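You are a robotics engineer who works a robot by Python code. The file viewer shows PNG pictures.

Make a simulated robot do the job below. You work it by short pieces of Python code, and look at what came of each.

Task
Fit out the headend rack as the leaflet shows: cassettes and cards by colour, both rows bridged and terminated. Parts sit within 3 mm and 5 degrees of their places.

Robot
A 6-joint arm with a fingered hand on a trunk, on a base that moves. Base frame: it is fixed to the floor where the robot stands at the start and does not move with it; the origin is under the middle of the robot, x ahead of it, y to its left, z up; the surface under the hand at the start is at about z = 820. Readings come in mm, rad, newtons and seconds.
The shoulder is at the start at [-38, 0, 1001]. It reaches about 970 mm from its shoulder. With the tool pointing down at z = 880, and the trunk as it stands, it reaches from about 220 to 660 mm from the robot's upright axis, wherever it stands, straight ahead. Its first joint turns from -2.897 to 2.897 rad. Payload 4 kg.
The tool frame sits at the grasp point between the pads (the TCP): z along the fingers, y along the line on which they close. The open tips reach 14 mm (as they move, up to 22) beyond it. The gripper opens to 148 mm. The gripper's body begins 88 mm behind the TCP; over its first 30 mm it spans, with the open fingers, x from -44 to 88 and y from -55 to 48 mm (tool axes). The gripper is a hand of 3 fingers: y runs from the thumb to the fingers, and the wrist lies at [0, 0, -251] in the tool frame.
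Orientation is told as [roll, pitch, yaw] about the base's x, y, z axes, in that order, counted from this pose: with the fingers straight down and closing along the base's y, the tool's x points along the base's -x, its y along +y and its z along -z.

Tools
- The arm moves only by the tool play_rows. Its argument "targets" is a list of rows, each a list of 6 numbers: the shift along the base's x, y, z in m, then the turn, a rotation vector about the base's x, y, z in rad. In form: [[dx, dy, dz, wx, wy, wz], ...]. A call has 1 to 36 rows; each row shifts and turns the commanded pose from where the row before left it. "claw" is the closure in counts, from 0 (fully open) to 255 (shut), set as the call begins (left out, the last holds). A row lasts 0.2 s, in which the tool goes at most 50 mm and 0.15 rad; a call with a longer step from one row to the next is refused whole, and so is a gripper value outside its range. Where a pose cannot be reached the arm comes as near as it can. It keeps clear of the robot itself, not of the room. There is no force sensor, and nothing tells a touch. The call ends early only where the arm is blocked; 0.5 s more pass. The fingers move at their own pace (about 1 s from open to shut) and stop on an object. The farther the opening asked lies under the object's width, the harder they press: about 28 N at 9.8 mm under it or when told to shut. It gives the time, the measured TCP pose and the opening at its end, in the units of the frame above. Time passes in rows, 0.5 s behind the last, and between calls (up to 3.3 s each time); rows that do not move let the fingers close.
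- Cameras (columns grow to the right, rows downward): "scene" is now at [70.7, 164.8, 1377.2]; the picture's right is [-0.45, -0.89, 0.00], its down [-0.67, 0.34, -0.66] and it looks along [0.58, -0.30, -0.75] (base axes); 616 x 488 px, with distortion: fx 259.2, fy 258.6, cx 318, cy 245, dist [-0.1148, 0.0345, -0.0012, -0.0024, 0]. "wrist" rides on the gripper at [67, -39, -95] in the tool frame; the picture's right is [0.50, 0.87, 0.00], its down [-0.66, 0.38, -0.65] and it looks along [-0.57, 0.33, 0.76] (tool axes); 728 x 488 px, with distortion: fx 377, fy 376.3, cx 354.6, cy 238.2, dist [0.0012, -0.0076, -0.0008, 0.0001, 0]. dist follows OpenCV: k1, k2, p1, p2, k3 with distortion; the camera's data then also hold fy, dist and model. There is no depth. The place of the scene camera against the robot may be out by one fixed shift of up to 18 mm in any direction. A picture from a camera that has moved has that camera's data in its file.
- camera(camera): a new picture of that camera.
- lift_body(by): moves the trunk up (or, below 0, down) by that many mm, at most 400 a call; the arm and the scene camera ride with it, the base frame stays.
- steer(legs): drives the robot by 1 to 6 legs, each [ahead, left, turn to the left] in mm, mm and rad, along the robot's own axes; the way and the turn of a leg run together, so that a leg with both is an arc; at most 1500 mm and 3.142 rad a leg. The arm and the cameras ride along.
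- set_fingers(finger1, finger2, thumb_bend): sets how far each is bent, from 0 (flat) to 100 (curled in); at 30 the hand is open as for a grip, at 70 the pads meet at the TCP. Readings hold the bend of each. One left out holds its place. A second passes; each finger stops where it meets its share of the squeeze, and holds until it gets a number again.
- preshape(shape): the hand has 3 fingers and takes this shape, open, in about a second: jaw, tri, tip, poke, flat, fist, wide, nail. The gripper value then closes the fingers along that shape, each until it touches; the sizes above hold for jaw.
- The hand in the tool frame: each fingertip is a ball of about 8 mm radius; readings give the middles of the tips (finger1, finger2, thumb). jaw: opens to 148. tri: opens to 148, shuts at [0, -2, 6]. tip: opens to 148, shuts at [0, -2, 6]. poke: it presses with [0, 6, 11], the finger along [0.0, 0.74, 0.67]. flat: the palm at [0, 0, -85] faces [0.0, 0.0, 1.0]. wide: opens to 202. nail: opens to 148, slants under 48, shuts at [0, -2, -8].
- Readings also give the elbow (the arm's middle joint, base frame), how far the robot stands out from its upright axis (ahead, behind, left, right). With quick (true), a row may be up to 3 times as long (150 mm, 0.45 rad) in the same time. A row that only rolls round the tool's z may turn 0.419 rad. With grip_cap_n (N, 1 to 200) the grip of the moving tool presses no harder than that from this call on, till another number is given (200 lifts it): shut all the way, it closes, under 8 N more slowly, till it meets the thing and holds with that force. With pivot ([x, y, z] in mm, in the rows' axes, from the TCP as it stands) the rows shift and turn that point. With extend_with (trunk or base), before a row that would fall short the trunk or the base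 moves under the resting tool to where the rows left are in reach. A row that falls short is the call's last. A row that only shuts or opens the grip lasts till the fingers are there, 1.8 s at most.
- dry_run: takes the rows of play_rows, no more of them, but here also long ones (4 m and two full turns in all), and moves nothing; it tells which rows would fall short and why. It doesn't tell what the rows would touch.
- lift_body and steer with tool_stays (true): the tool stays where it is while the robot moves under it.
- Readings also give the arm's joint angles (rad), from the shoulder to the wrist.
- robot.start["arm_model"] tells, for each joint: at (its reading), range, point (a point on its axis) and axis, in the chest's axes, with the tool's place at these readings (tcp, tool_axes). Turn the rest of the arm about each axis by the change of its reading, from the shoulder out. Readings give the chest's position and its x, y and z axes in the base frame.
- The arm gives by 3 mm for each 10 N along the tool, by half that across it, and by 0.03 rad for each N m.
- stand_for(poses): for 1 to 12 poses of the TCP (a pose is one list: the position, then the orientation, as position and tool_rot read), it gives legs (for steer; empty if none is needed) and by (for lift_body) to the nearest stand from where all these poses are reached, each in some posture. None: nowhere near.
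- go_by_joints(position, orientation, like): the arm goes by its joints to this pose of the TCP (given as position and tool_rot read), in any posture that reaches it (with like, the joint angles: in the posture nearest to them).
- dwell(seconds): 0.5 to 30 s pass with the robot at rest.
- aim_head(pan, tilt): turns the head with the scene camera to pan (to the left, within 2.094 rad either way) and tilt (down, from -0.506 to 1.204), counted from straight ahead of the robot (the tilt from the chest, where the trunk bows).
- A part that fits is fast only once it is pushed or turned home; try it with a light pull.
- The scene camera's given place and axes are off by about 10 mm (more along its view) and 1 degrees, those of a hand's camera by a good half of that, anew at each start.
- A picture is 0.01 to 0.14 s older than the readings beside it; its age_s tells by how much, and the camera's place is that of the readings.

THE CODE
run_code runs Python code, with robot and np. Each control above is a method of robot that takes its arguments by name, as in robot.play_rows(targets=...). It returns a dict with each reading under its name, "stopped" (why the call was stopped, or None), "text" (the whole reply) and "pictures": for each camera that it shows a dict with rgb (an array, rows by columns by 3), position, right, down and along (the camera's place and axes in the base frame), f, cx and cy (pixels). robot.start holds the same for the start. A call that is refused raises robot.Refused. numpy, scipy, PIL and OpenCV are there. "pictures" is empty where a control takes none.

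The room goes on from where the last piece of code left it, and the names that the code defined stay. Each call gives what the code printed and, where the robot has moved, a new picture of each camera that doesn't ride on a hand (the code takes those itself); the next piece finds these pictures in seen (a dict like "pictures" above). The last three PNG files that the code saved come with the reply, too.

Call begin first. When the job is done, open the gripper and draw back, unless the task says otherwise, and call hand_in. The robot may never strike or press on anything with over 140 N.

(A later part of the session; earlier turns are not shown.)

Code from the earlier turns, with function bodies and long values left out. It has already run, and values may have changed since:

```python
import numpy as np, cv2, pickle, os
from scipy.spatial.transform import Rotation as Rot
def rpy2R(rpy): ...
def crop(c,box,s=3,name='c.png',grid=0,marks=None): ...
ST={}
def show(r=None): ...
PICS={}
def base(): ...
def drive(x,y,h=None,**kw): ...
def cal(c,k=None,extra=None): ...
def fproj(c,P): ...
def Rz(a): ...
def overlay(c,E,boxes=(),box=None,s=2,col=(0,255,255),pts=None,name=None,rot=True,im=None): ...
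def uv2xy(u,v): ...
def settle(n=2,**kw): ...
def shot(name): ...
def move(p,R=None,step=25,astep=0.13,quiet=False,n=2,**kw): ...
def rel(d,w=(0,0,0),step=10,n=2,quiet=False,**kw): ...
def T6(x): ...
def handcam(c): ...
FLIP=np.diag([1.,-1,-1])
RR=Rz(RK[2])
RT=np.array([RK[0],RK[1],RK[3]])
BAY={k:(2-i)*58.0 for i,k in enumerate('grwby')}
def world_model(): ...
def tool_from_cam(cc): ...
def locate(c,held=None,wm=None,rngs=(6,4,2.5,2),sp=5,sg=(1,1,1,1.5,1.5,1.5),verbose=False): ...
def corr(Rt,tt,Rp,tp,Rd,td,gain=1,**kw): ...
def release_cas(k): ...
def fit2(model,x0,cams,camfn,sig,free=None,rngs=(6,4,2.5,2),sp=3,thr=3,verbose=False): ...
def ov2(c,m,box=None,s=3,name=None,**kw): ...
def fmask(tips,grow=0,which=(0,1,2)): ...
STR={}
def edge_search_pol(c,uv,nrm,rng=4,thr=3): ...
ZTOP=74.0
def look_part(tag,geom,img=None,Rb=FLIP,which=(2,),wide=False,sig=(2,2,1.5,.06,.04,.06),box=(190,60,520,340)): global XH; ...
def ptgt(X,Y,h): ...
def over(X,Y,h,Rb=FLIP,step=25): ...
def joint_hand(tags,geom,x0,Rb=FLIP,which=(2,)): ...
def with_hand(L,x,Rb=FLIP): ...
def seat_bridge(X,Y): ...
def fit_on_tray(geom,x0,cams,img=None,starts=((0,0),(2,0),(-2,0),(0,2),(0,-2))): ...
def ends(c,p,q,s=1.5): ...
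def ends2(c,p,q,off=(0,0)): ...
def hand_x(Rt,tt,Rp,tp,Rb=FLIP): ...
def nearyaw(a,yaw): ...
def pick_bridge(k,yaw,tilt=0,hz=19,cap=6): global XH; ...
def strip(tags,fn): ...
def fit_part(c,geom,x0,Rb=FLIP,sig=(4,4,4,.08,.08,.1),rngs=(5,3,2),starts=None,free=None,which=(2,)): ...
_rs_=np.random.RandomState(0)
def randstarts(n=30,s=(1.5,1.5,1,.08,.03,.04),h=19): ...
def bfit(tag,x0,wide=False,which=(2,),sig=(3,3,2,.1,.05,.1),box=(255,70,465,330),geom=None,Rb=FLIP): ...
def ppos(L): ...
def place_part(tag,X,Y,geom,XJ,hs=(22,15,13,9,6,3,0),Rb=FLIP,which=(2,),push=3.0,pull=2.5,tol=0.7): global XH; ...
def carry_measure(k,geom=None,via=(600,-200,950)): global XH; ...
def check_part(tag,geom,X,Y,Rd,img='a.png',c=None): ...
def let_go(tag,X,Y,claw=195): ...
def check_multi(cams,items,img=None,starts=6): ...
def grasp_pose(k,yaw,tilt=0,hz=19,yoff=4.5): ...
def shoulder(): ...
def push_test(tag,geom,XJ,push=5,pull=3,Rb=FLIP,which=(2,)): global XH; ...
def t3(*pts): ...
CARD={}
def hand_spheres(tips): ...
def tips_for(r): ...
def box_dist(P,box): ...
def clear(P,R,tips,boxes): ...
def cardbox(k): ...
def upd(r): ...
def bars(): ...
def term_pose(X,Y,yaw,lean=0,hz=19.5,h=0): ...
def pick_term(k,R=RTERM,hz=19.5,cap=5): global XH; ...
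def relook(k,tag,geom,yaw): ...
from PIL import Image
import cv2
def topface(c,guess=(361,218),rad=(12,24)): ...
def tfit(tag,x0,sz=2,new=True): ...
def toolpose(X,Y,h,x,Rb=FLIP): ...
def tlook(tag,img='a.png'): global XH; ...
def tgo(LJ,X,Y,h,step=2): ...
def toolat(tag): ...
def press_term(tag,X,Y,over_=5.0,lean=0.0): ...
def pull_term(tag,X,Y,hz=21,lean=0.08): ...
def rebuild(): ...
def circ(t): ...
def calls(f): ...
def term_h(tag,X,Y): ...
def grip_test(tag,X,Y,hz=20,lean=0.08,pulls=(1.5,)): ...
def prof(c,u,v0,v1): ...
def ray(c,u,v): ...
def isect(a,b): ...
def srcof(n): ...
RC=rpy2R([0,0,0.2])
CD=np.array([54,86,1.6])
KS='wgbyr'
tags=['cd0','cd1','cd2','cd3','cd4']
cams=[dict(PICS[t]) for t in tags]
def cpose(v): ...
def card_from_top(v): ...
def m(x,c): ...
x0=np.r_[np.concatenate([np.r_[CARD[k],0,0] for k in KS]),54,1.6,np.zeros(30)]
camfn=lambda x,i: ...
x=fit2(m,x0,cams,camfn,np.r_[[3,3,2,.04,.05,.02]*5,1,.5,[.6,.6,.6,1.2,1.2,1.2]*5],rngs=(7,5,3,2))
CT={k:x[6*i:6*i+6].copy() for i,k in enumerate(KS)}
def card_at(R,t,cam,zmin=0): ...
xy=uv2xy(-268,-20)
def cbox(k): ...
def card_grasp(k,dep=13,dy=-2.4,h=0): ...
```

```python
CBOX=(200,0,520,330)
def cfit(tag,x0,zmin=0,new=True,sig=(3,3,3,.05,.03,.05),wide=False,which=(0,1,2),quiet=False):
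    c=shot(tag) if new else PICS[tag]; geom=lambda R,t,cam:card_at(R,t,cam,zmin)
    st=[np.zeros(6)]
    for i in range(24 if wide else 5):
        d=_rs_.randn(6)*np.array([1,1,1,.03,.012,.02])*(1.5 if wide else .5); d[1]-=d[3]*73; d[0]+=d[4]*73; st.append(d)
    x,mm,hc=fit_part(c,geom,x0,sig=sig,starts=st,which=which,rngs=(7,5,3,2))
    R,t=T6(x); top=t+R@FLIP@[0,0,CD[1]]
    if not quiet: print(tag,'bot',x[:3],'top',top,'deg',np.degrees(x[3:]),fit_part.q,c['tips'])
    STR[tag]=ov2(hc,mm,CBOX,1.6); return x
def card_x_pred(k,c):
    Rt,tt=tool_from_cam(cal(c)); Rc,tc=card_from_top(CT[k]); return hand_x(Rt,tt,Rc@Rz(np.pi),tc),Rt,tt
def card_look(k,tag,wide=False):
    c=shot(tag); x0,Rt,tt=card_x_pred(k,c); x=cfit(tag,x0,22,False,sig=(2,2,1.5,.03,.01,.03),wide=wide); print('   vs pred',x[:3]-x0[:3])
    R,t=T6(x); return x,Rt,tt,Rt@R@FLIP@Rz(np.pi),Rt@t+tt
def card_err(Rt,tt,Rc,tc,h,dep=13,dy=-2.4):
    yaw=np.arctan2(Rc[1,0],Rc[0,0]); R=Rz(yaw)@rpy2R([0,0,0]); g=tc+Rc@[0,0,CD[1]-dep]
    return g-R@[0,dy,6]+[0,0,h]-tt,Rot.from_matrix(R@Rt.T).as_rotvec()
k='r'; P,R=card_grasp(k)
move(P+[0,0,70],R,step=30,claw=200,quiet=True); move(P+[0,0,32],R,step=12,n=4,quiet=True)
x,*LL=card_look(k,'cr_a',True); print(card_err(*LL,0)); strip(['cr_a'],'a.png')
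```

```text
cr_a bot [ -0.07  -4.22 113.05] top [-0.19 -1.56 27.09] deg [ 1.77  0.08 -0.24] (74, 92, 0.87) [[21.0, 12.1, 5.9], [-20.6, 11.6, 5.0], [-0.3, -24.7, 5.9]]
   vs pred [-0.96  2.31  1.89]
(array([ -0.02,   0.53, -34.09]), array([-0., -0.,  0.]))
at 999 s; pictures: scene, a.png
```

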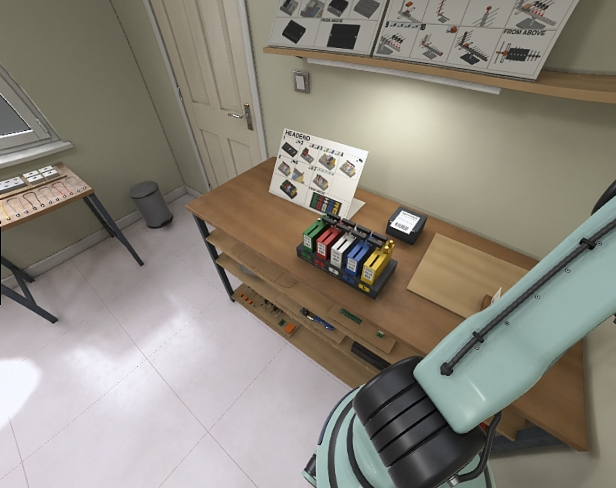

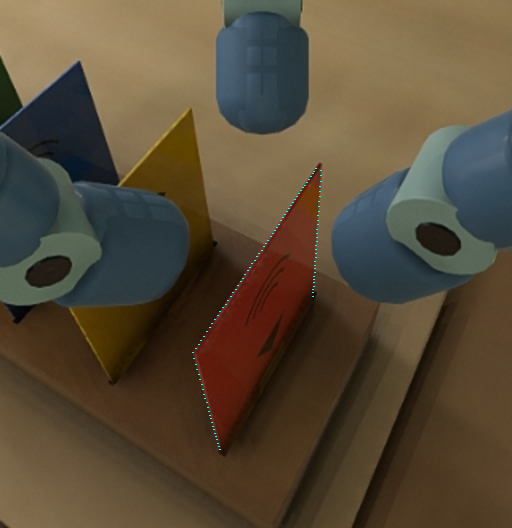

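```python
e,w=card_err(*LL,12); rel(e,w,step=6,quiet=True); x,*LL=card_look(k,'cr_b')
e,w=card_err(*LL,0); print(e); rel(e,w,step=4,quiet=True); x,*LL=card_look(k,'cr_c'); e,w=card_err(*LL,0); print(e)
strip(['cr_b','cr_c'],'a.png')
```

```text
cr_b bot [ 0.15 -3.26 90.  ] top [-0.83 -1.07  4.03] deg [ 1.46  0.66 -0.5 ] (89, 108, 0.91) [[21.0, 12.1, 5.9], [-20.6, 11.6, 5.0], [-0.3, -24.7, 5.9]]
   vs pred [-1.26  2.17  2.11]
[  0.55   1.01 -11.01]
cr_c bot [ 1.77 -5.63 76.78] top [ 1.45 -3.05 -9.18] deg [ 1.72  0.23 -1.04] (84, 100, 0.94) [[21.0, 12.1, 5.9], [-20.6, 11.6, 5.0], [-0.3, -24.7, 5.9]]
   vs pred [-0.5   0.59  0.92]
[-1.3  -1.33  2.18]
at 1001 s; pictures: scene, a.png
```

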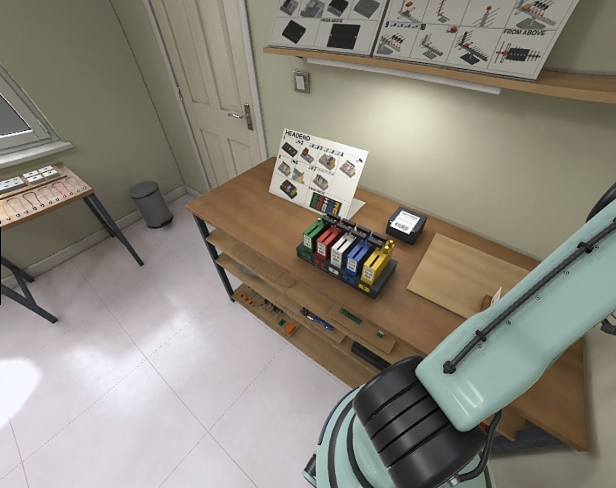

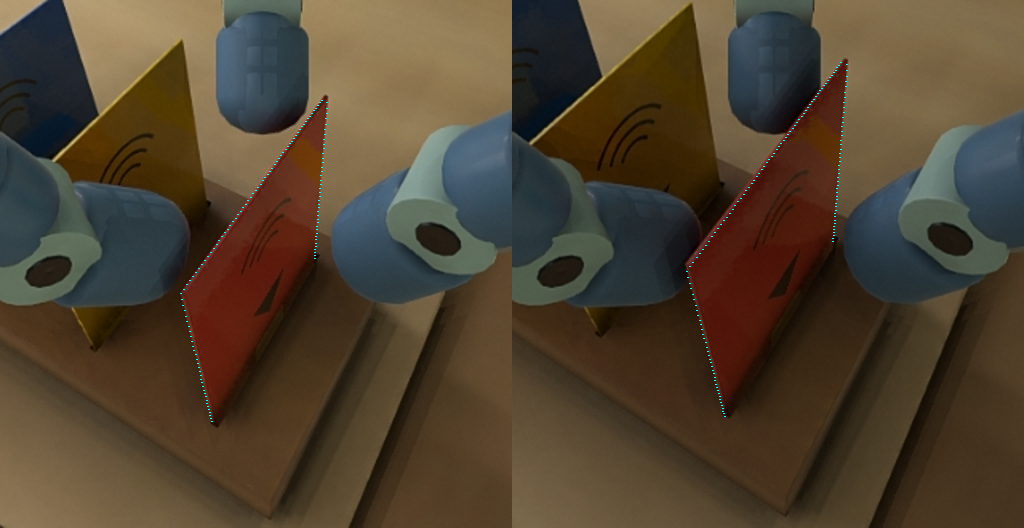

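```python
rel(e,w,step=2,quiet=True); x,*LL=card_look(k,'cr_d')
settle(3,claw=228); print(ST['r']['fingertips'])
settle(1,claw=255,grip_cap_n=7); settle(5)
x=cfit('cr_e',x,22,wide=True,which=(2,))
rel([0,0,6],step=2,quiet=True); x=cfit('cr_f',x,16,wide=True,which=(2,)); show()
strip(['cr_d','cr_e','cr_f'],'a.png')
```

```text
cr_d bot [ 0.14 -4.71 79.33] top [ 0.15 -2.19 -6.64] deg [ 1.68 -0.01  0.1 ] (81, 97, 0.92) [[21.0, 12.1, 5.9], [-20.6, 11.6, 5.0], [-0.3, -24.7, 5.9]]
   vs pred [-0.21  0.25  0.52]
[[13.5, 8.8, 5.8], [-14.2, 8.1, 6.4], [-0.4, -15.6, 5.4]]
cr_e bot [ 1.93 -7.7  77.83] top [-0.12 -2.84 -8.  ] deg [ 3.23  1.38 -0.48] (74, 87, 0.93) [[5.8, 3.7, 6.0], [-6.1, 4.7, 6.3], [0.4, -8.3, 6.9]]
cr_f bot [ 2.54 -8.13 77.39] top [ 0.1  -3.02 -8.42] deg [ 3.4   1.65 -0.71] (74, 88, 0.92) [[5.8, 3.7, 6.0], [-6.1, 4.7, 6.3], [0.4, -8.3, 6.9]]
t 1007.4 p [643.6, -478.6, 917.4] rot [0.001, 0.001, 0.218] w 0.0 bend [70.0, 70.0, 70.0] q [2.021, 0.906, 0.0, 1.433, 0.112, 0.848, -2.175]
at 1007 s; pictures: scene, a.png
```

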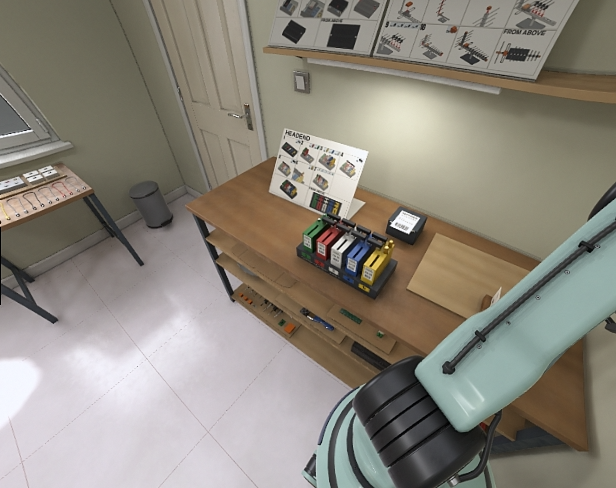

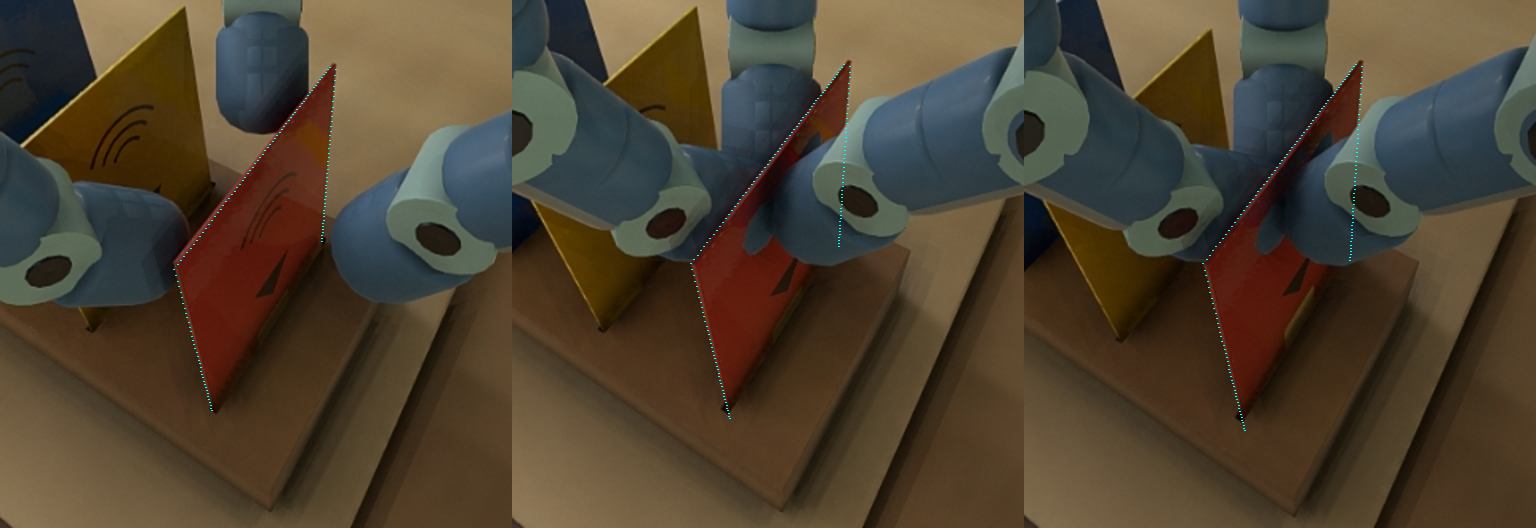

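```python
rel([0,0,20],step=3,quiet=True); x=cfit('cr_g',x,0,wide=True,which=(2,))
rel([0,0,85],step=12,quiet=True); x=cfit('cr_h',x,0,wide=True,which=(2,))
move([620,-230,1020],RC,step=20,quiet=True); x=cfit('cr_i',x,0,wide=True,which=(2,)); show()
strip(['cr_g','cr_h','cr_i'],'a.png'); crop(PICS['cr_i'],(250,0,480,330),4,None).rotate(180).save('b.png')
```

```text
cr_g bot [-1.73 -2.6  79.93] top [-1.37 -2.24 -6.07] deg [ 0.24 -0.24  0.01] (100, 130, 0.95) [[5.8, 3.7, 6.0], [-6.1, 4.7, 6.3], [0.4, -8.3, 6.9]]
cr_h bot [-2.25 -2.01 80.41] top [-1.98 -2.04 -5.59] deg [-0.01 -0.18 -0.14] (109, 130, 1.0) [[5.8, 3.7, 6.0], [-6.1, 4.7, 6.3], [0.4, -8.3, 6.9]]
cr_i bot [-2.85 -1.66 80.32] top [-1.83 -2.19 -5.67] deg [-0.35 -0.68 -0.01] (122, 129, 0.99) [[5.8, 3.7, 6.0], [-6.1, 4.7, 6.3], [0.4, -8.3, 6.9]]
t 1014.6 p [620.7, -230.0, 1020.0] rot [0.003, 0.002, 0.203] w 0.0 bend [70.0, 70.0, 70.0] q [1.607, 0.607, 0.0, 1.59, 0.117, 0.953, -1.738]
at 1015 s; pictures: scene, a.png, b.png
```

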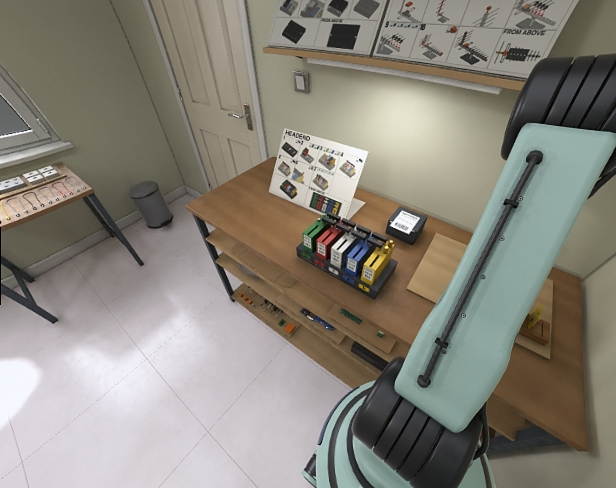

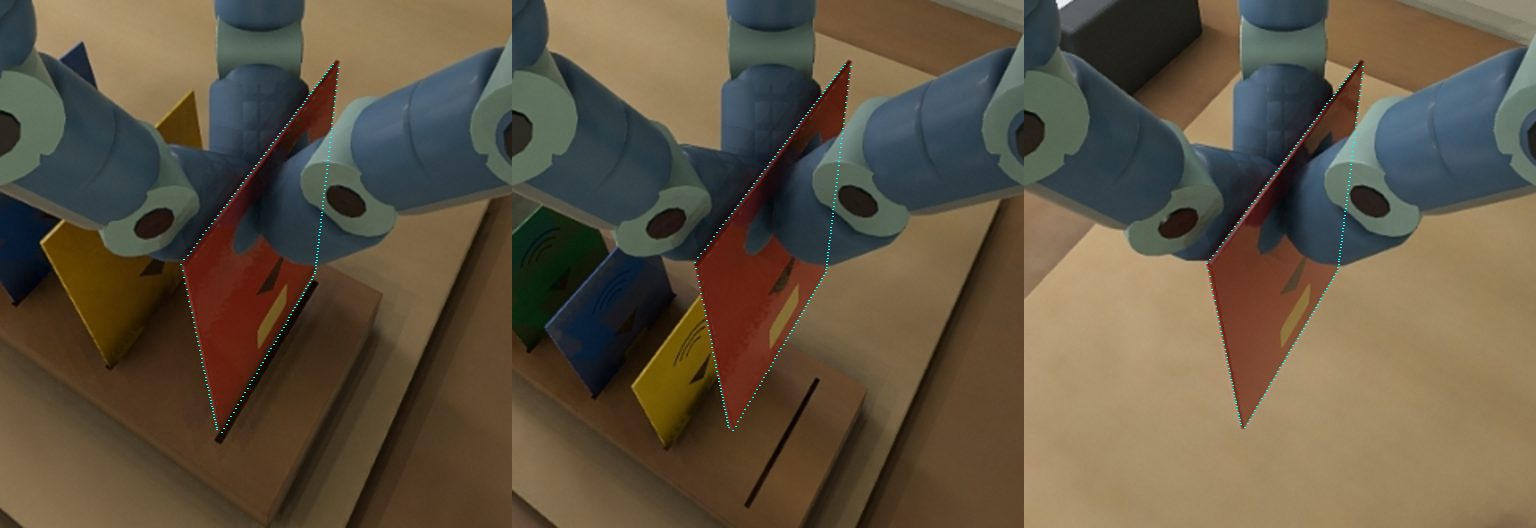

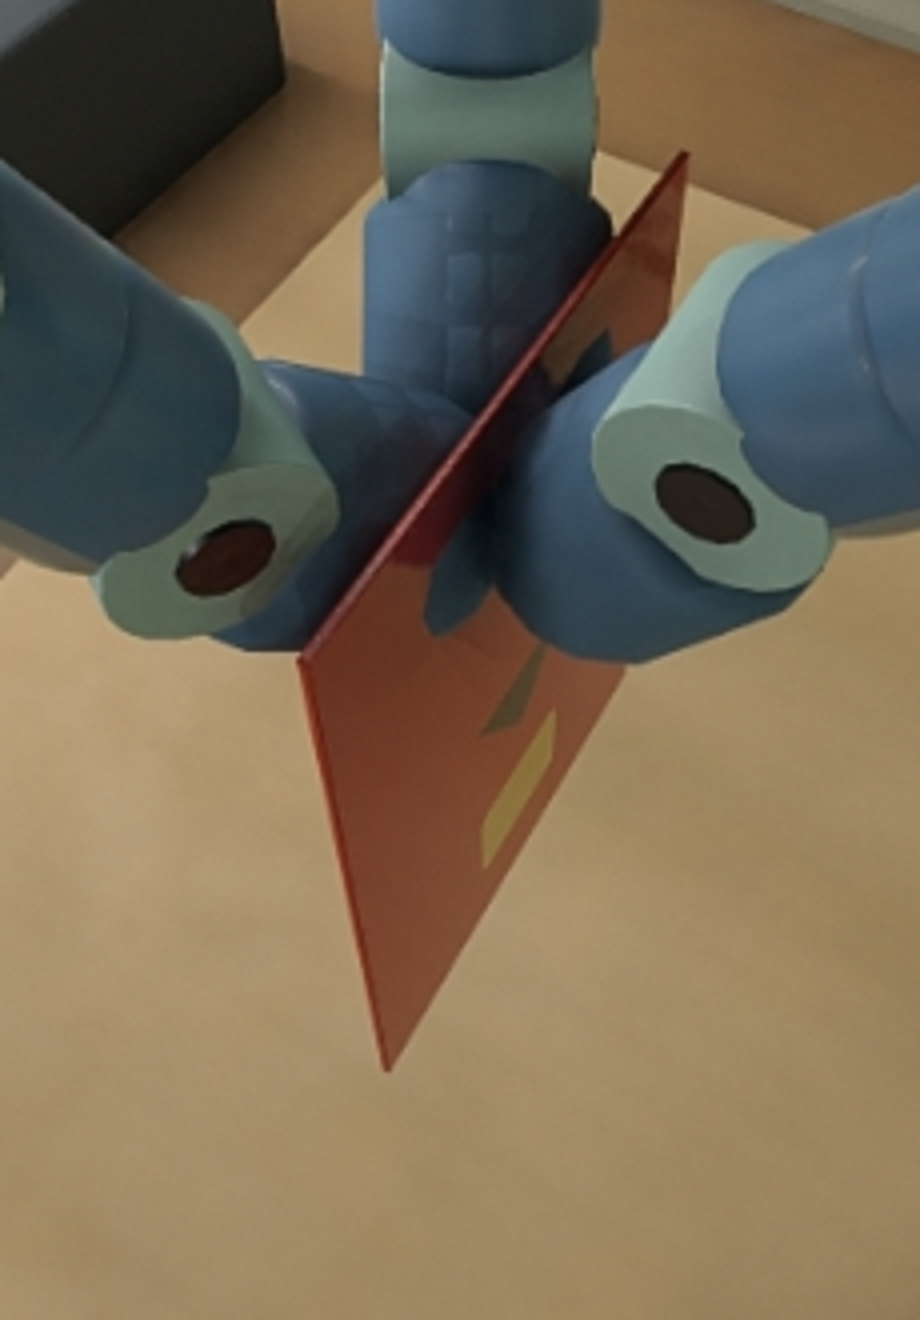

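```python
CD[:]=[54,86,1.2]
def corners_img(tag,x,fn,zmin=0):
    c=PICS[tag]; hc=handcam(c); R,t=T6(x); R=R@FLIP; mm=card_at(R,t,hc['position'],zmin); ims=[]
    for q in [(27,0,86),(-27,0,86),(27,0,zmin),(-27,0,zmin)]:
        u,v=np.array(fproj(hc,(R@np.array(q,float)+t)[None]))[0][:2]; u,v=int(u),int(v); box=(u-12,v-12,u+12,v+12); s=15
        im=np.array(Image.fromarray(c['rgb'][box[1]:box[3],box[0]:box[2]]).resize((24*s,24*s),Image.BICUBIC)).astype(float); im=(255*(im/255)**.7).astype(np.uint8).copy()
        for e in mm[0]:
            uv=np.array(fproj(hc,np.linspace(e[0],e[1],200)))[:,:2]
            for a in ((uv+.5-box[:2])*s): cv2.circle(im,(int(a[0]),int(a[1])),1,(0,255,255),-1)
        ims.append(im[::-1,::-1])
    Image.fromarray(np.concatenate(ims,1)).save(fn)
xi=cfit('cr_i',x,0,False,wide=True,which=(2,)); corners_img('cr_i',xi,'a.png')
xd=cfit('cr_d',np.array([0.14,-4.71,79.33,.03,0,0]),22,False,wide=True); corners_img('cr_d',xd,'b.png',22)
for Hc in (84,85,85.6,86,87):
    CD[1]=Hc; x0=xi.copy(); x0[2]+=Hc-86; cfit('cr_i',x0,0,False,which=(2,))
CD[1]=86
```

```text
cr_i bot [-2.6  -1.85 79.86] top [-1.62 -2.29 -6.13] deg [-0.29 -0.66  0.01] (123, 129, 0.99) [[5.8, 3.7, 6.0], [-6.1, 4.7, 6.3], [0.4, -8.3, 6.9]]
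cr_d bot [-1.94 -3.53 79.73] top [-0.06 -1.94 -6.23] deg [ 1.05 -1.26  0.75] (83, 99, 0.97) [[21.0, 12.1, 5.9], [-20.6, 11.6, 5.0], [-0.3, -24.7, 5.9]]
cr_i bot [-2.1  -2.28 77.76] top [-1.55 -2.34 -6.24] deg [-0.04 -0.38 -0.07] (122, 129, 0.99) [[5.8, 3.7, 6.0], [-6.1, 4.7, 6.3], [0.4, -8.3, 6.9]]
cr_i bot [-2.33 -2.06 78.82] top [-1.6  -2.31 -6.18] deg [-0.17 -0.49 -0.03] (122, 129, 0.98) [[5.8, 3.7, 6.0], [-6.1, 4.7, 6.3], [0.4, -8.3, 6.9]]
cr_i bot [-2.46 -1.94 79.44] top [-1.62 -2.3  -6.16] deg [-0.24 -0.57 -0.01] (123, 129, 0.99) [[5.8, 3.7, 6.0], [-6.1, 4.7, 6.3], [0.4, -8.3, 6.9]]
cr_i bot [-2.56 -1.85 79.87] top [-1.64 -2.29 -6.12] deg [-0.29 -0.62  0.01] (123, 129, 0.99) [[5.8, 3.7, 6.0], [-6.1, 4.7, 6.3], [0.4, -8.3, 6.9]]
cr_i bot [-2.79 -1.65 80.85] top [-1.65 -2.29 -6.14] deg [-0.42 -0.75  0.05] (123, 130, 0.98) [[5.8, 3.7, 6.0], [-6.1, 4.7, 6.3], [0.4, -8.3, 6.9]]
at 1015 s; pictures: a.png, b.png
```

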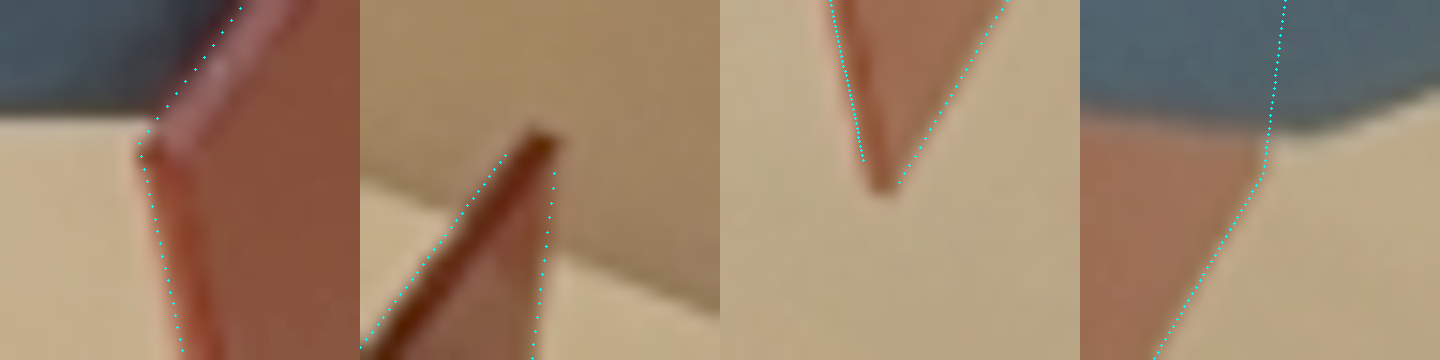

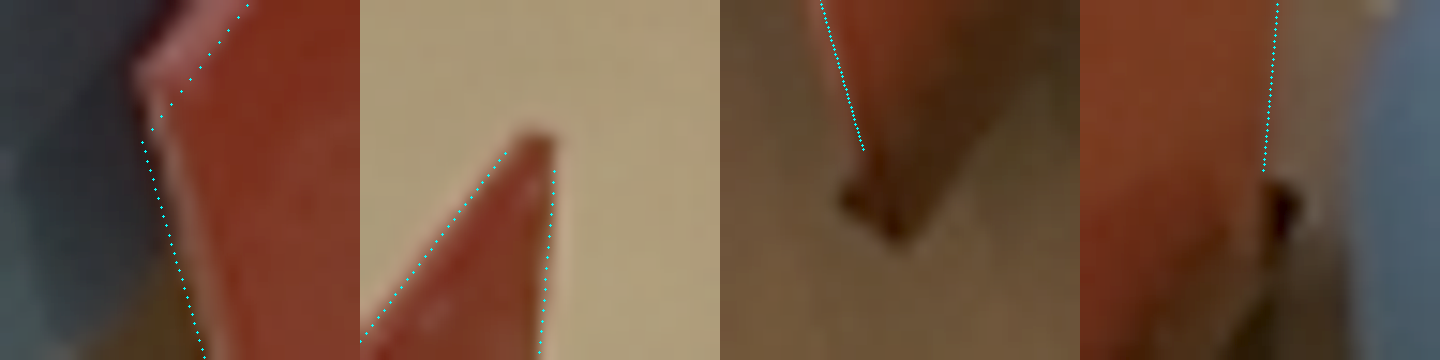

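```python
CD[:]=[54,85.6,0.85]
XJ=cfit('cr_i',xi,0,False,wide=True,which=(2,)); XH=XJ.copy(); RD=RR@Rz(np.pi)
SX=-33.0
def clook(tag,img='a.png',h=None,x0=None,sig=(1.5,1.5,1.5,.03,.015,.02)):
    global XH
    c=shot(tag); zmin=0 if (h is None or h>0) else -h+1
    XH=cfit(tag,XJ if x0 is None else x0,zmin,False,sig=sig,which=(2,),quiet=True); q=fit_part.q
    R,t=T6(XH); hc=handcam(c); mm=card_at(R@FLIP,t,hc['position'],zmin)
    cc,Rt,tt=locate(c,[(R@FLIP,t,(-28,-1.5,zmin),(28,1.5,87))],rngs=(5,3,2),sp=4)
    L=(Rt,tt,Rt@R@FLIP,Rt@t+tt); LJ=with_hand(L,XJ)
    b=np.degrees(Rot.from_matrix(RR.T@L[2]@RD.T@RR).as_rotvec()); top=t+R@FLIP@[0,0,CD[1]]
    print(tag,'hand top',top,np.degrees(XH[3:]),q,'loc',locate.info[:2],'\n    at',ppos(L),'rot',b,'| XJ',ppos(LJ),'tool',(RR.T@(tt-RT)-[0,0,ZTOP]).round(1))
    if img:
        box=(220,0,500,330); im=ov2(hc,mm,box,3,rot=False); E,B=world_model(); overlay(cc,E,B+card_at(L[2],L[3],cc['position'])[1],box=box,im=im,s=3,name=img,col=(255,255,0))
    return L,LJ
def cgo(LJ,Y,h,step=3): corr(*LJ,RD,RT+RR@[SX,Y,ZTOP+h],step=step,quiet=True)
def card_over(k,h=50):
    R,t=T6(XJ); Rt=RD@(R@FLIP).T; P=RT+RR@[SX,BAY[k],ZTOP+h]-Rt@t
    move([560,-150,P[2]],step=25,quiet=True,n=0); move(P,Rt,step=25)
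print(BAY)
card_over('r'); L,LJ=clook('cr_50'); cgo(LJ,58,15,8); L,LJ=clook('cr_15'); cgo(LJ,58,5); L,LJ=clook('cr_5')
```

```text
cr_i bot [-1.88 -2.34 78.32] top [-1.13 -2.61 -7.28] deg [-0.18 -0.5  -0.03] (123, 129, 0.99) [[5.8, 3.7, 6.0], [-6.1, 4.7, 6.3], [0.4, -8.3, 6.9]]
{'g': 116.0, 'r': 58.0, 'w': 0.0, 'b': -58.0, 'y': -116.0}
t 1019.6 p [390.6, 169.6, 1072.0] rot [-0.003, 0.005, 0.18] w 0.0 bend [70.0, 70.0, 70.0] q [0.752, 0.52, 0.0, 1.456, 0.073, 1.105, -0.819]
cr_50 hand top [-0.38 -3.13 -6.41] [-1.01 -1.1   0.04] (94, 125, 0.88) loc (449, 0.17) 
    at [-33.92  59.45  49.67] rot [ 0.94 -0.74  0.06] | XJ [-34.07  58.73  50.52] tool [-35.5  61.2 128.8]
cr_15 hand top [-0.59 -3.05 -6.19] [-0.96 -1.29  0.05] (105, 124, 0.99) loc (510, 0.21) 
    at [-30.69  57.6   13.43] rot [ 0.72 -0.62 -0.19] | XJ [-31.32  56.88  14.49] tool [-32.3  59.6  92.8]
cr_5 hand top [-0.91 -2.84 -5.69] [-0.96 -1.28  0.2 ] (106, 123, 1.0) loc (507, 0.23) 
    at [-32.04  59.43   3.48] rot [ 0.68 -0.59 -0.37] | XJ [-32.97  58.51   5.05] tool [-33.9  61.2  83.4]
at 1022 s; pictures: scene, a.png
```

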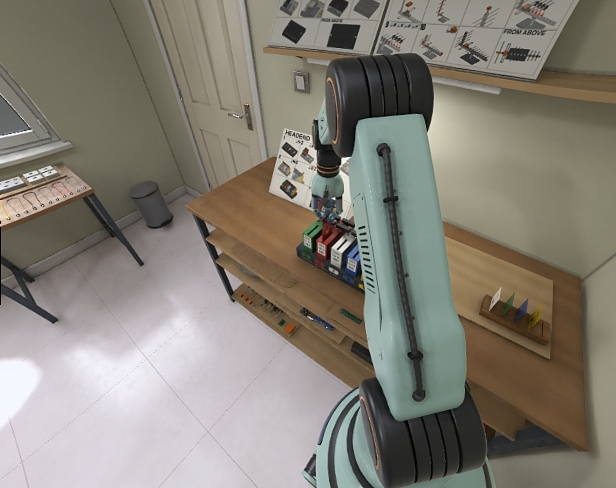

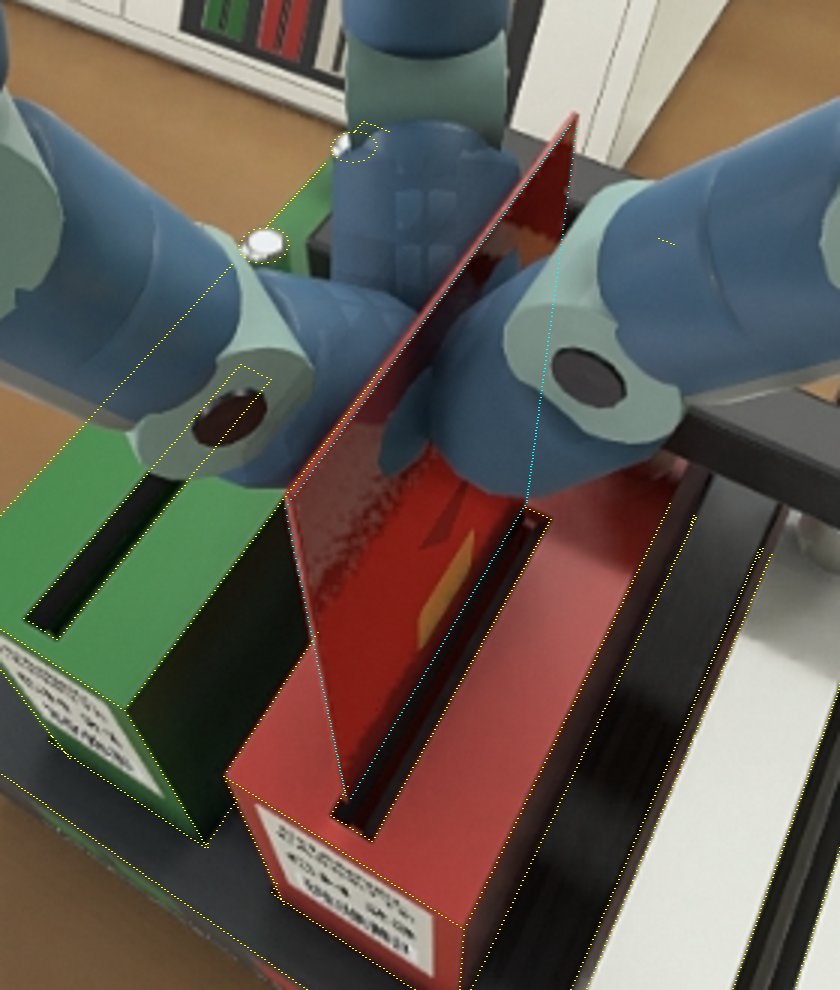

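```python
for h in (1,-3,-8,-16):
    cgo(LJ,57.6,h,2); L,LJ=clook('cr_h%d'%h,h=h)
    if ppos(LJ)[2]>h+2 or ppos(L)[2]>h+2: print('stall'); break
```

```text
cr_h1 hand top [ 0.07 -3.39 -6.97] [ 1.2   0.38 -0.35] (112, 129, 0.94) loc (487, 0.25) 
    at [-35.52  54.4    0.88] rot [-1.21  0.81  0.46] | XJ [-33.01  57.25   1.15] tool [-34.3  59.6  79.5]
cr_h-3 hand top [-0.55 -3.11 -6.28] [-0.14 -0.72  0.07] (72, 83, 0.96) loc (519, 0.28) 
    at [-32.56  57.38  -4.36] rot [ 0.07 -0.27  0.07] | XJ [-32.29  57.95  -3.37] tool [-33.6  60.4  75. ]
cr_h-8 hand top [-0.35 -3.41 -7.02] [ 0.25 -0.04 -0.01] (70, 83, 0.96) loc (511, 0.24) 
    at [-35.5   54.92  -6.43] rot [-0.72  0.36 -0.21] | XJ [-34.03  56.36  -6.19] tool [-35.3  59.4  72.1]
cr_h-16 hand top [-1.13 -3.15 -6.49] [-0.12 -0.35 -0.05] (72, 82, 0.9) loc (558, 0.28) 
    at [-33.05  57.46 -17.98] rot [-0.37  0.17 -0.2 ] | XJ [-32.82  58.1  -17.2 ] tool [-34.   61.1  61.1]
at 1027 s; pictures: scene, a.png
```

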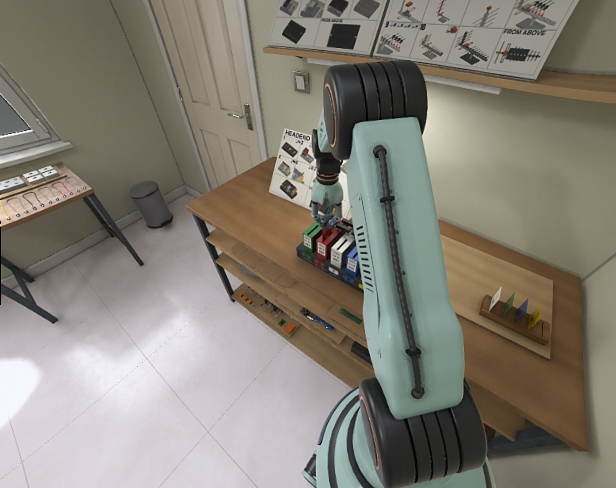

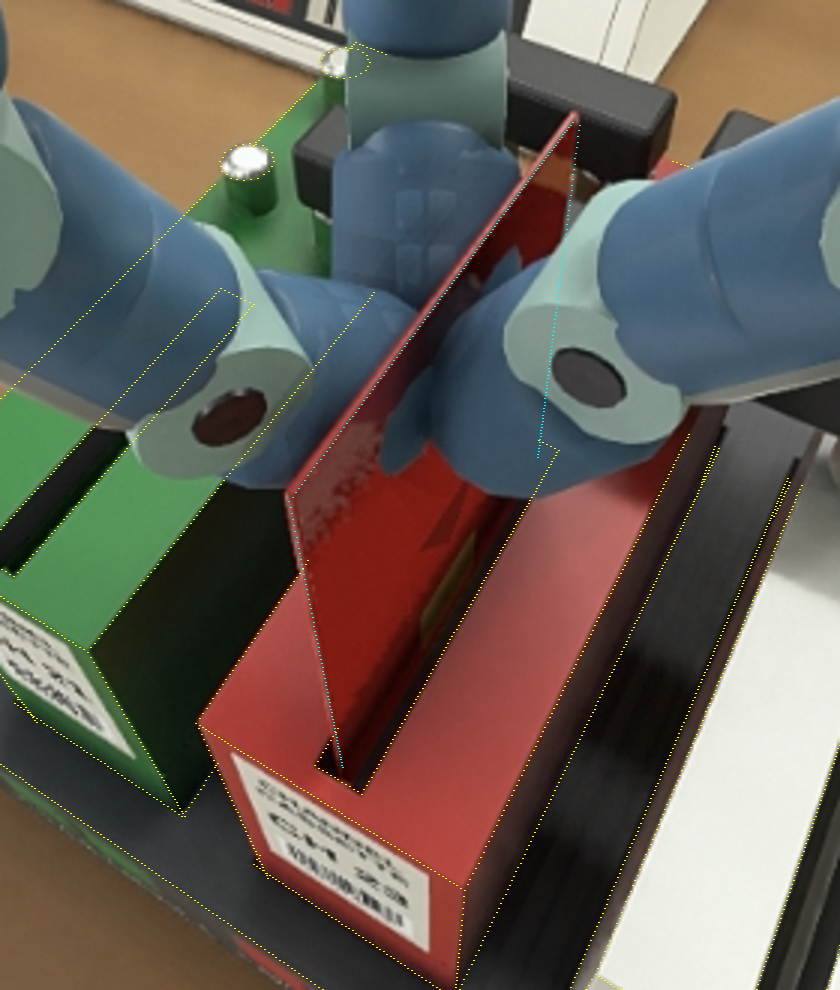

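```python
def cdown(LJ,Y,h,step=3,g=0.6):
    p=ppos(LJ); rel(RR@[g*(SX-p[0]),g*(Y-p[1]),h-p[2]],step=step,quiet=True)
for h in (-30,-40,-45):
    cdown(LJ,57.8,h); L,LJ=clook('cr_h%d'%h,h=h)
    if ppos(LJ)[2]>h+2.5 or ppos(L)[2]>h+2.5: print('stall'); break
else:
    cmd=ppos(LJ)[2]
    for i in range(4):
        rel([0,0,-2],step=1,quiet=True); cmd-=2; print('cmd',cmd); L,LJ=clook('cr_p%d'%i,h=-50,x0=XH)
        if ppos(L)[2]>cmd+3: break
```

```text
cr_h-30 hand top [-1.43 -3.15 -6.49] [-0.57 -0.66 -0.05] (70, 75, 0.96) loc (553, 0.27) 
    at [-32.29  58.22 -31.66] rot [ 0.06 -0.13 -0.17] | XJ [-32.81  58.18 -30.87] tool [-34.   61.2  47.4]
cr_h-40 hand top [-1.52 -3.11 -6.04] [-0.77 -0.29 -0.03] (64, 68, 0.97) loc (585, 0.25) 
    at [-32.26  57.75 -40.95] rot [ 0.25  0.09 -0.23] | XJ [-32.33  57.38 -39.72] tool [-33.7  60.4  38.6]
cr_h-45 hand top [-1.19 -3.22 -6.67] [ 0.41  0.16 -0.61] (70, 72, 1.0) loc (559, 0.25) 
    at [-33.8   56.82 -44.95] rot [-0.95  0.61  0.37] | XJ [-32.88  58.32 -44.37] tool [-34.1  61.4  33.9]
cmd -46.36534757722052
cr_p0 hand top [-1.11 -3.27 -6.72] [ 0.69  0.56 -0.71] (66, 68, 1.0) loc (557, 0.25) 
    at [-34.5   56.29 -47.47] rot [-1.22  1.    0.44] | XJ [-32.88  58.25 -46.95] tool [-34.2  61.3  31.4]
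cmd -48.36534757722052
cr_p1 hand top [-1.22 -3.22 -6.59] [ 0.55  0.71 -0.73] (68, 69, 1.0) loc (567, 0.27) 
    at [-34.56  56.53 -49.15] rot [-1.04  1.15  0.47] | XJ [-32.84  58.24 -48.5 ] tool [-34.1  61.3  29.8]
cmd -50.36534757722052
cr_p2 hand top [-1.23 -3.23 -6.59] [ 0.49  0.75 -0.76] (67, 68, 1.0) loc (566, 0.27) 
    at [-34.61  56.58 -50.69] rot [-0.99  1.17  0.51] | XJ [-32.84  58.21 -50.03] tool [-34.1  61.3  28.3]
cmd -52.36534757722052
cr_p3 hand top [-1.16 -3.24 -7.04] [ 0.47  0.65 -0.82] (72, 74, 0.99) loc (567, 0.25) 
    at [-34.5   56.58 -51.32] rot [-0.99  1.01  0.57] | XJ [-32.81  58.17 -51.11] tool [-34.2  61.2  27.2]
at 1034 s; pictures: scene, a.png
```

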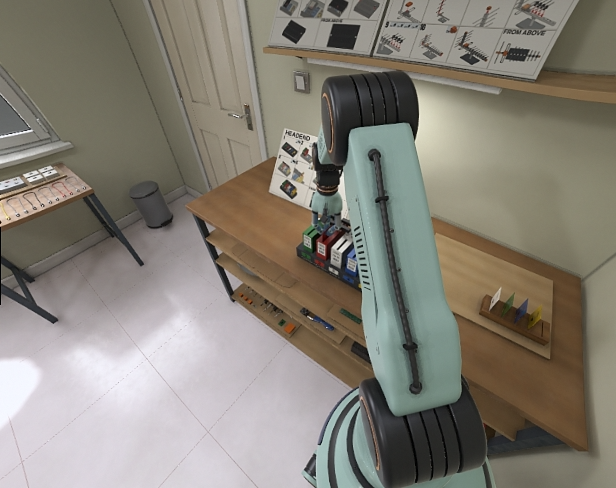

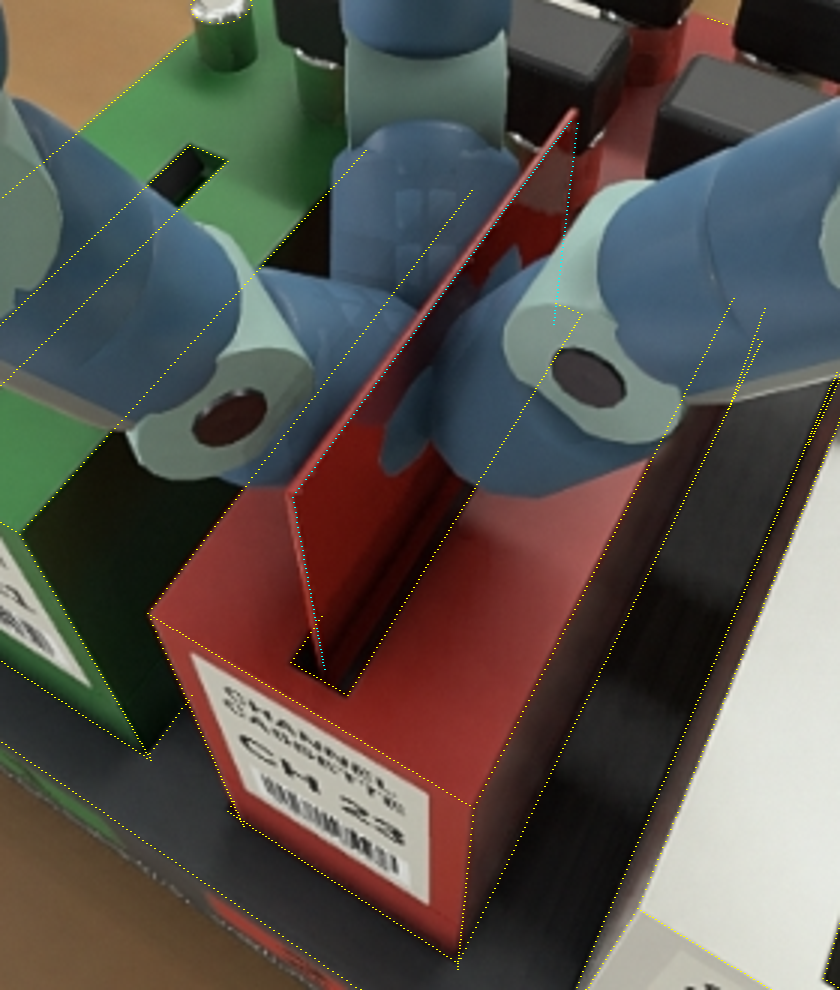

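```python
def card_h(tag,k,h0=-50,which=(2,),cc=None,others=()):
    c=dict(PICS[tag]); Y=BAY[k]
    if cc is None: cc=locate(c)[0]
    c['mask']=fmask(c['tips'],0,which); best=None
    m=lambda x,cam: card_at(RR@Rot.from_rotvec([x[3],x[4],x[5]]).as_matrix(),RT+RR@[SX+x[0],Y+x[1],ZTOP+x[2]],cam['position'],52)
    for h in np.arange(h0-3,h0+5,.8):
        x=fit2(m,np.array([0,0,h,0,0.,0]),[c],lambda x,i:cc,(.15,.2,3,.004,.003,.004),rngs=(3,2))
        if not len(fit2.d): continue
        sc=(fit2.obs[0][4]*np.exp(-(fit2.d/0.7)**2)).sum()
        if best is None or sc>best[0]: best=(sc,x,fit2.q)
    STR[tag]=ov2(cc,card_at(RR,RT+RR@[SX,Y,ZTOP-50],cc['position'],50),(280,70,430,310),2.5)
    return round(float(best[1][2]),2),best[2]
print([card_h('cr_p%d'%i,'r',-48) for i in range(4)])
for i in (4,5):
    rel([0,0,-2],step=1,quiet=True); cmd-=2; Rt,tt,a=toolat('cr_p%d'%i); print('cmd',cmd,'tool',a,card_h('cr_p%d'%i,'r'))
strip(['cr_p2','cr_p3','cr_p4','cr_p5'],'a.png')
```

```text
[(-45.22, (74, 0.97)), (-46.77, (74, 0.96)), (-48.35, (75, 0.96)), (-51.02, (73, 0.99))]
cmd -54.36534757722052 tool [-34.2   61.24  26.72] (-51.16, (74, 0.99))
cmd -56.36534757722052 tool [-34.12  61.25  24.99] (-49.29, (77, 0.97))
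at 1036 s; pictures: scene, a.png
```

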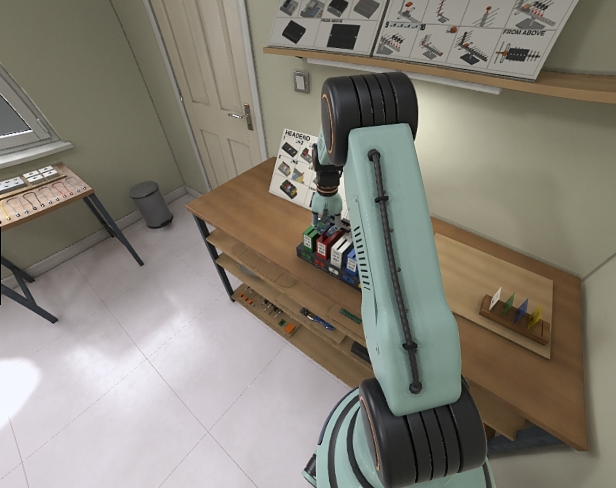

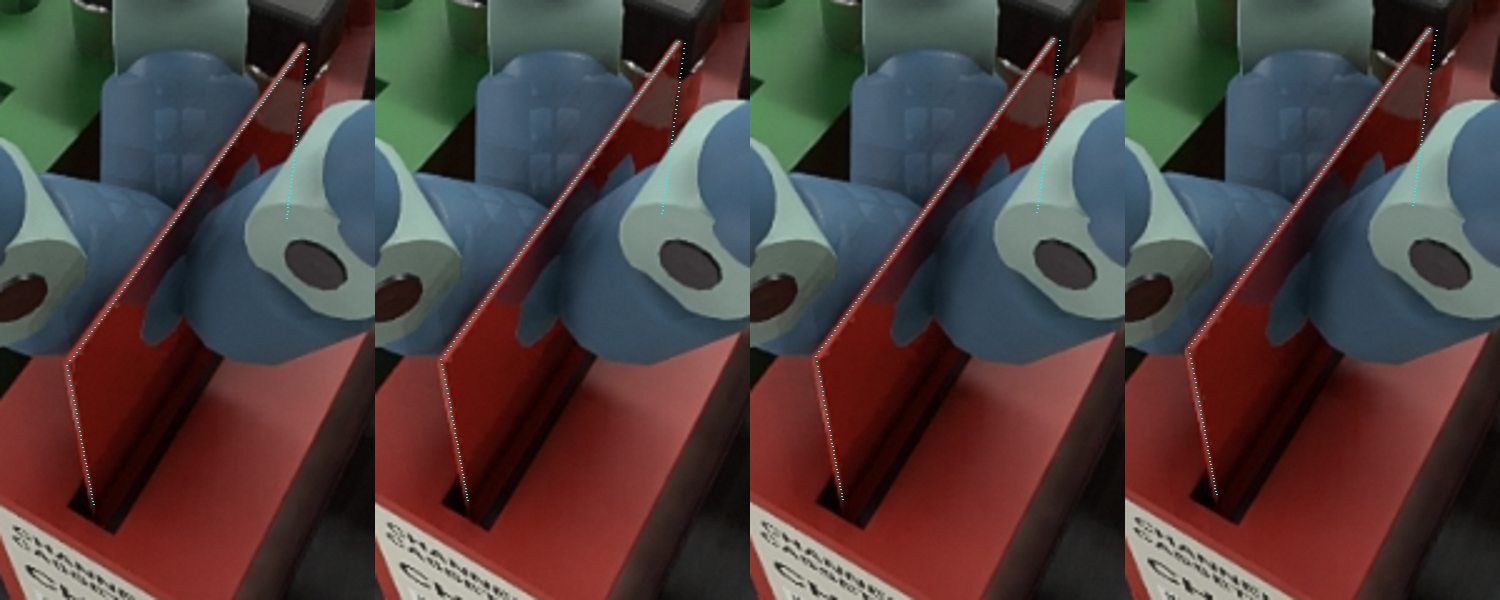

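```python
def cview(tag,k):
    c=PICS[tag]; cc=locate(c)[0]; STR[tag]=ov2(cc,card_at(RR,RT+RR@[SX,BAY[k],ZTOP-50],cc['position'],50),(280,70,430,310),2.5)
for i,d in enumerate((3,1.5,1.5)):
    rel([0,0,d],step=1.5,quiet=True); Rt,tt,a=toolat('cr_u%d'%i); print(d,'tool',a); cview('cr_u%d'%i,'r')
strip(['cr_p5','cr_u0','cr_u1','cr_u2'],'a.png')
```

```text
3 tool [-34.14  61.24  25.29]
1.5 tool [-34.2   61.19  25.78]
1.5 tool [-33.4   61.67  26.72]
at 1039 s; pictures: scene, a.png
```

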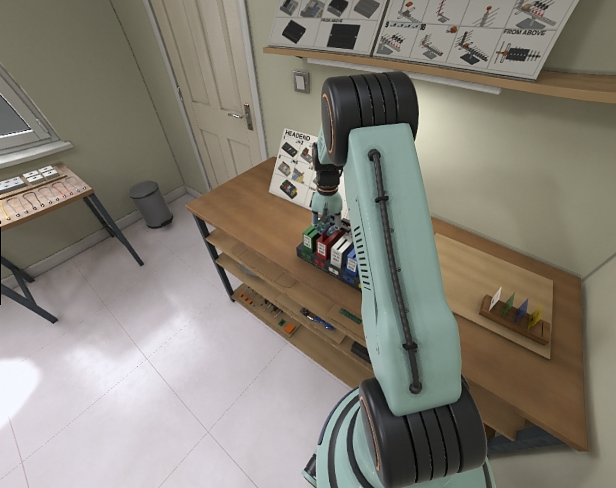

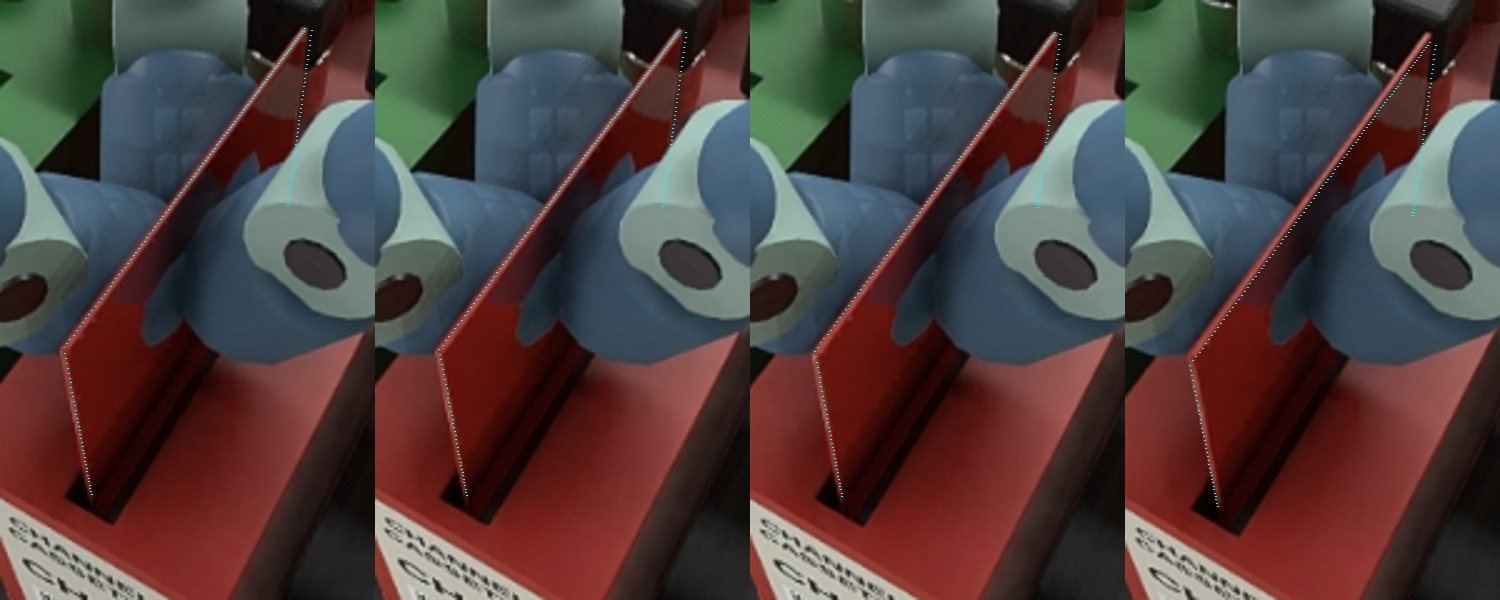

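```python
for i,d in ((3,1.5),(4,1.5)):
    rel([0,0,d],step=1.5,quiet=True); Rt,tt,a=toolat('cr_u%d'%i); print(d,'tool',a); cview('cr_u%d'%i,'r')
strip(['cr_u1','cr_u2','cr_u3','cr_u4'],'a.png')
```

```text
1.5 tool [-34.14  61.27  28.16]
1.5 tool [-34.11  61.32  29.31]
at 1040 s; pictures: scene, a.png
```

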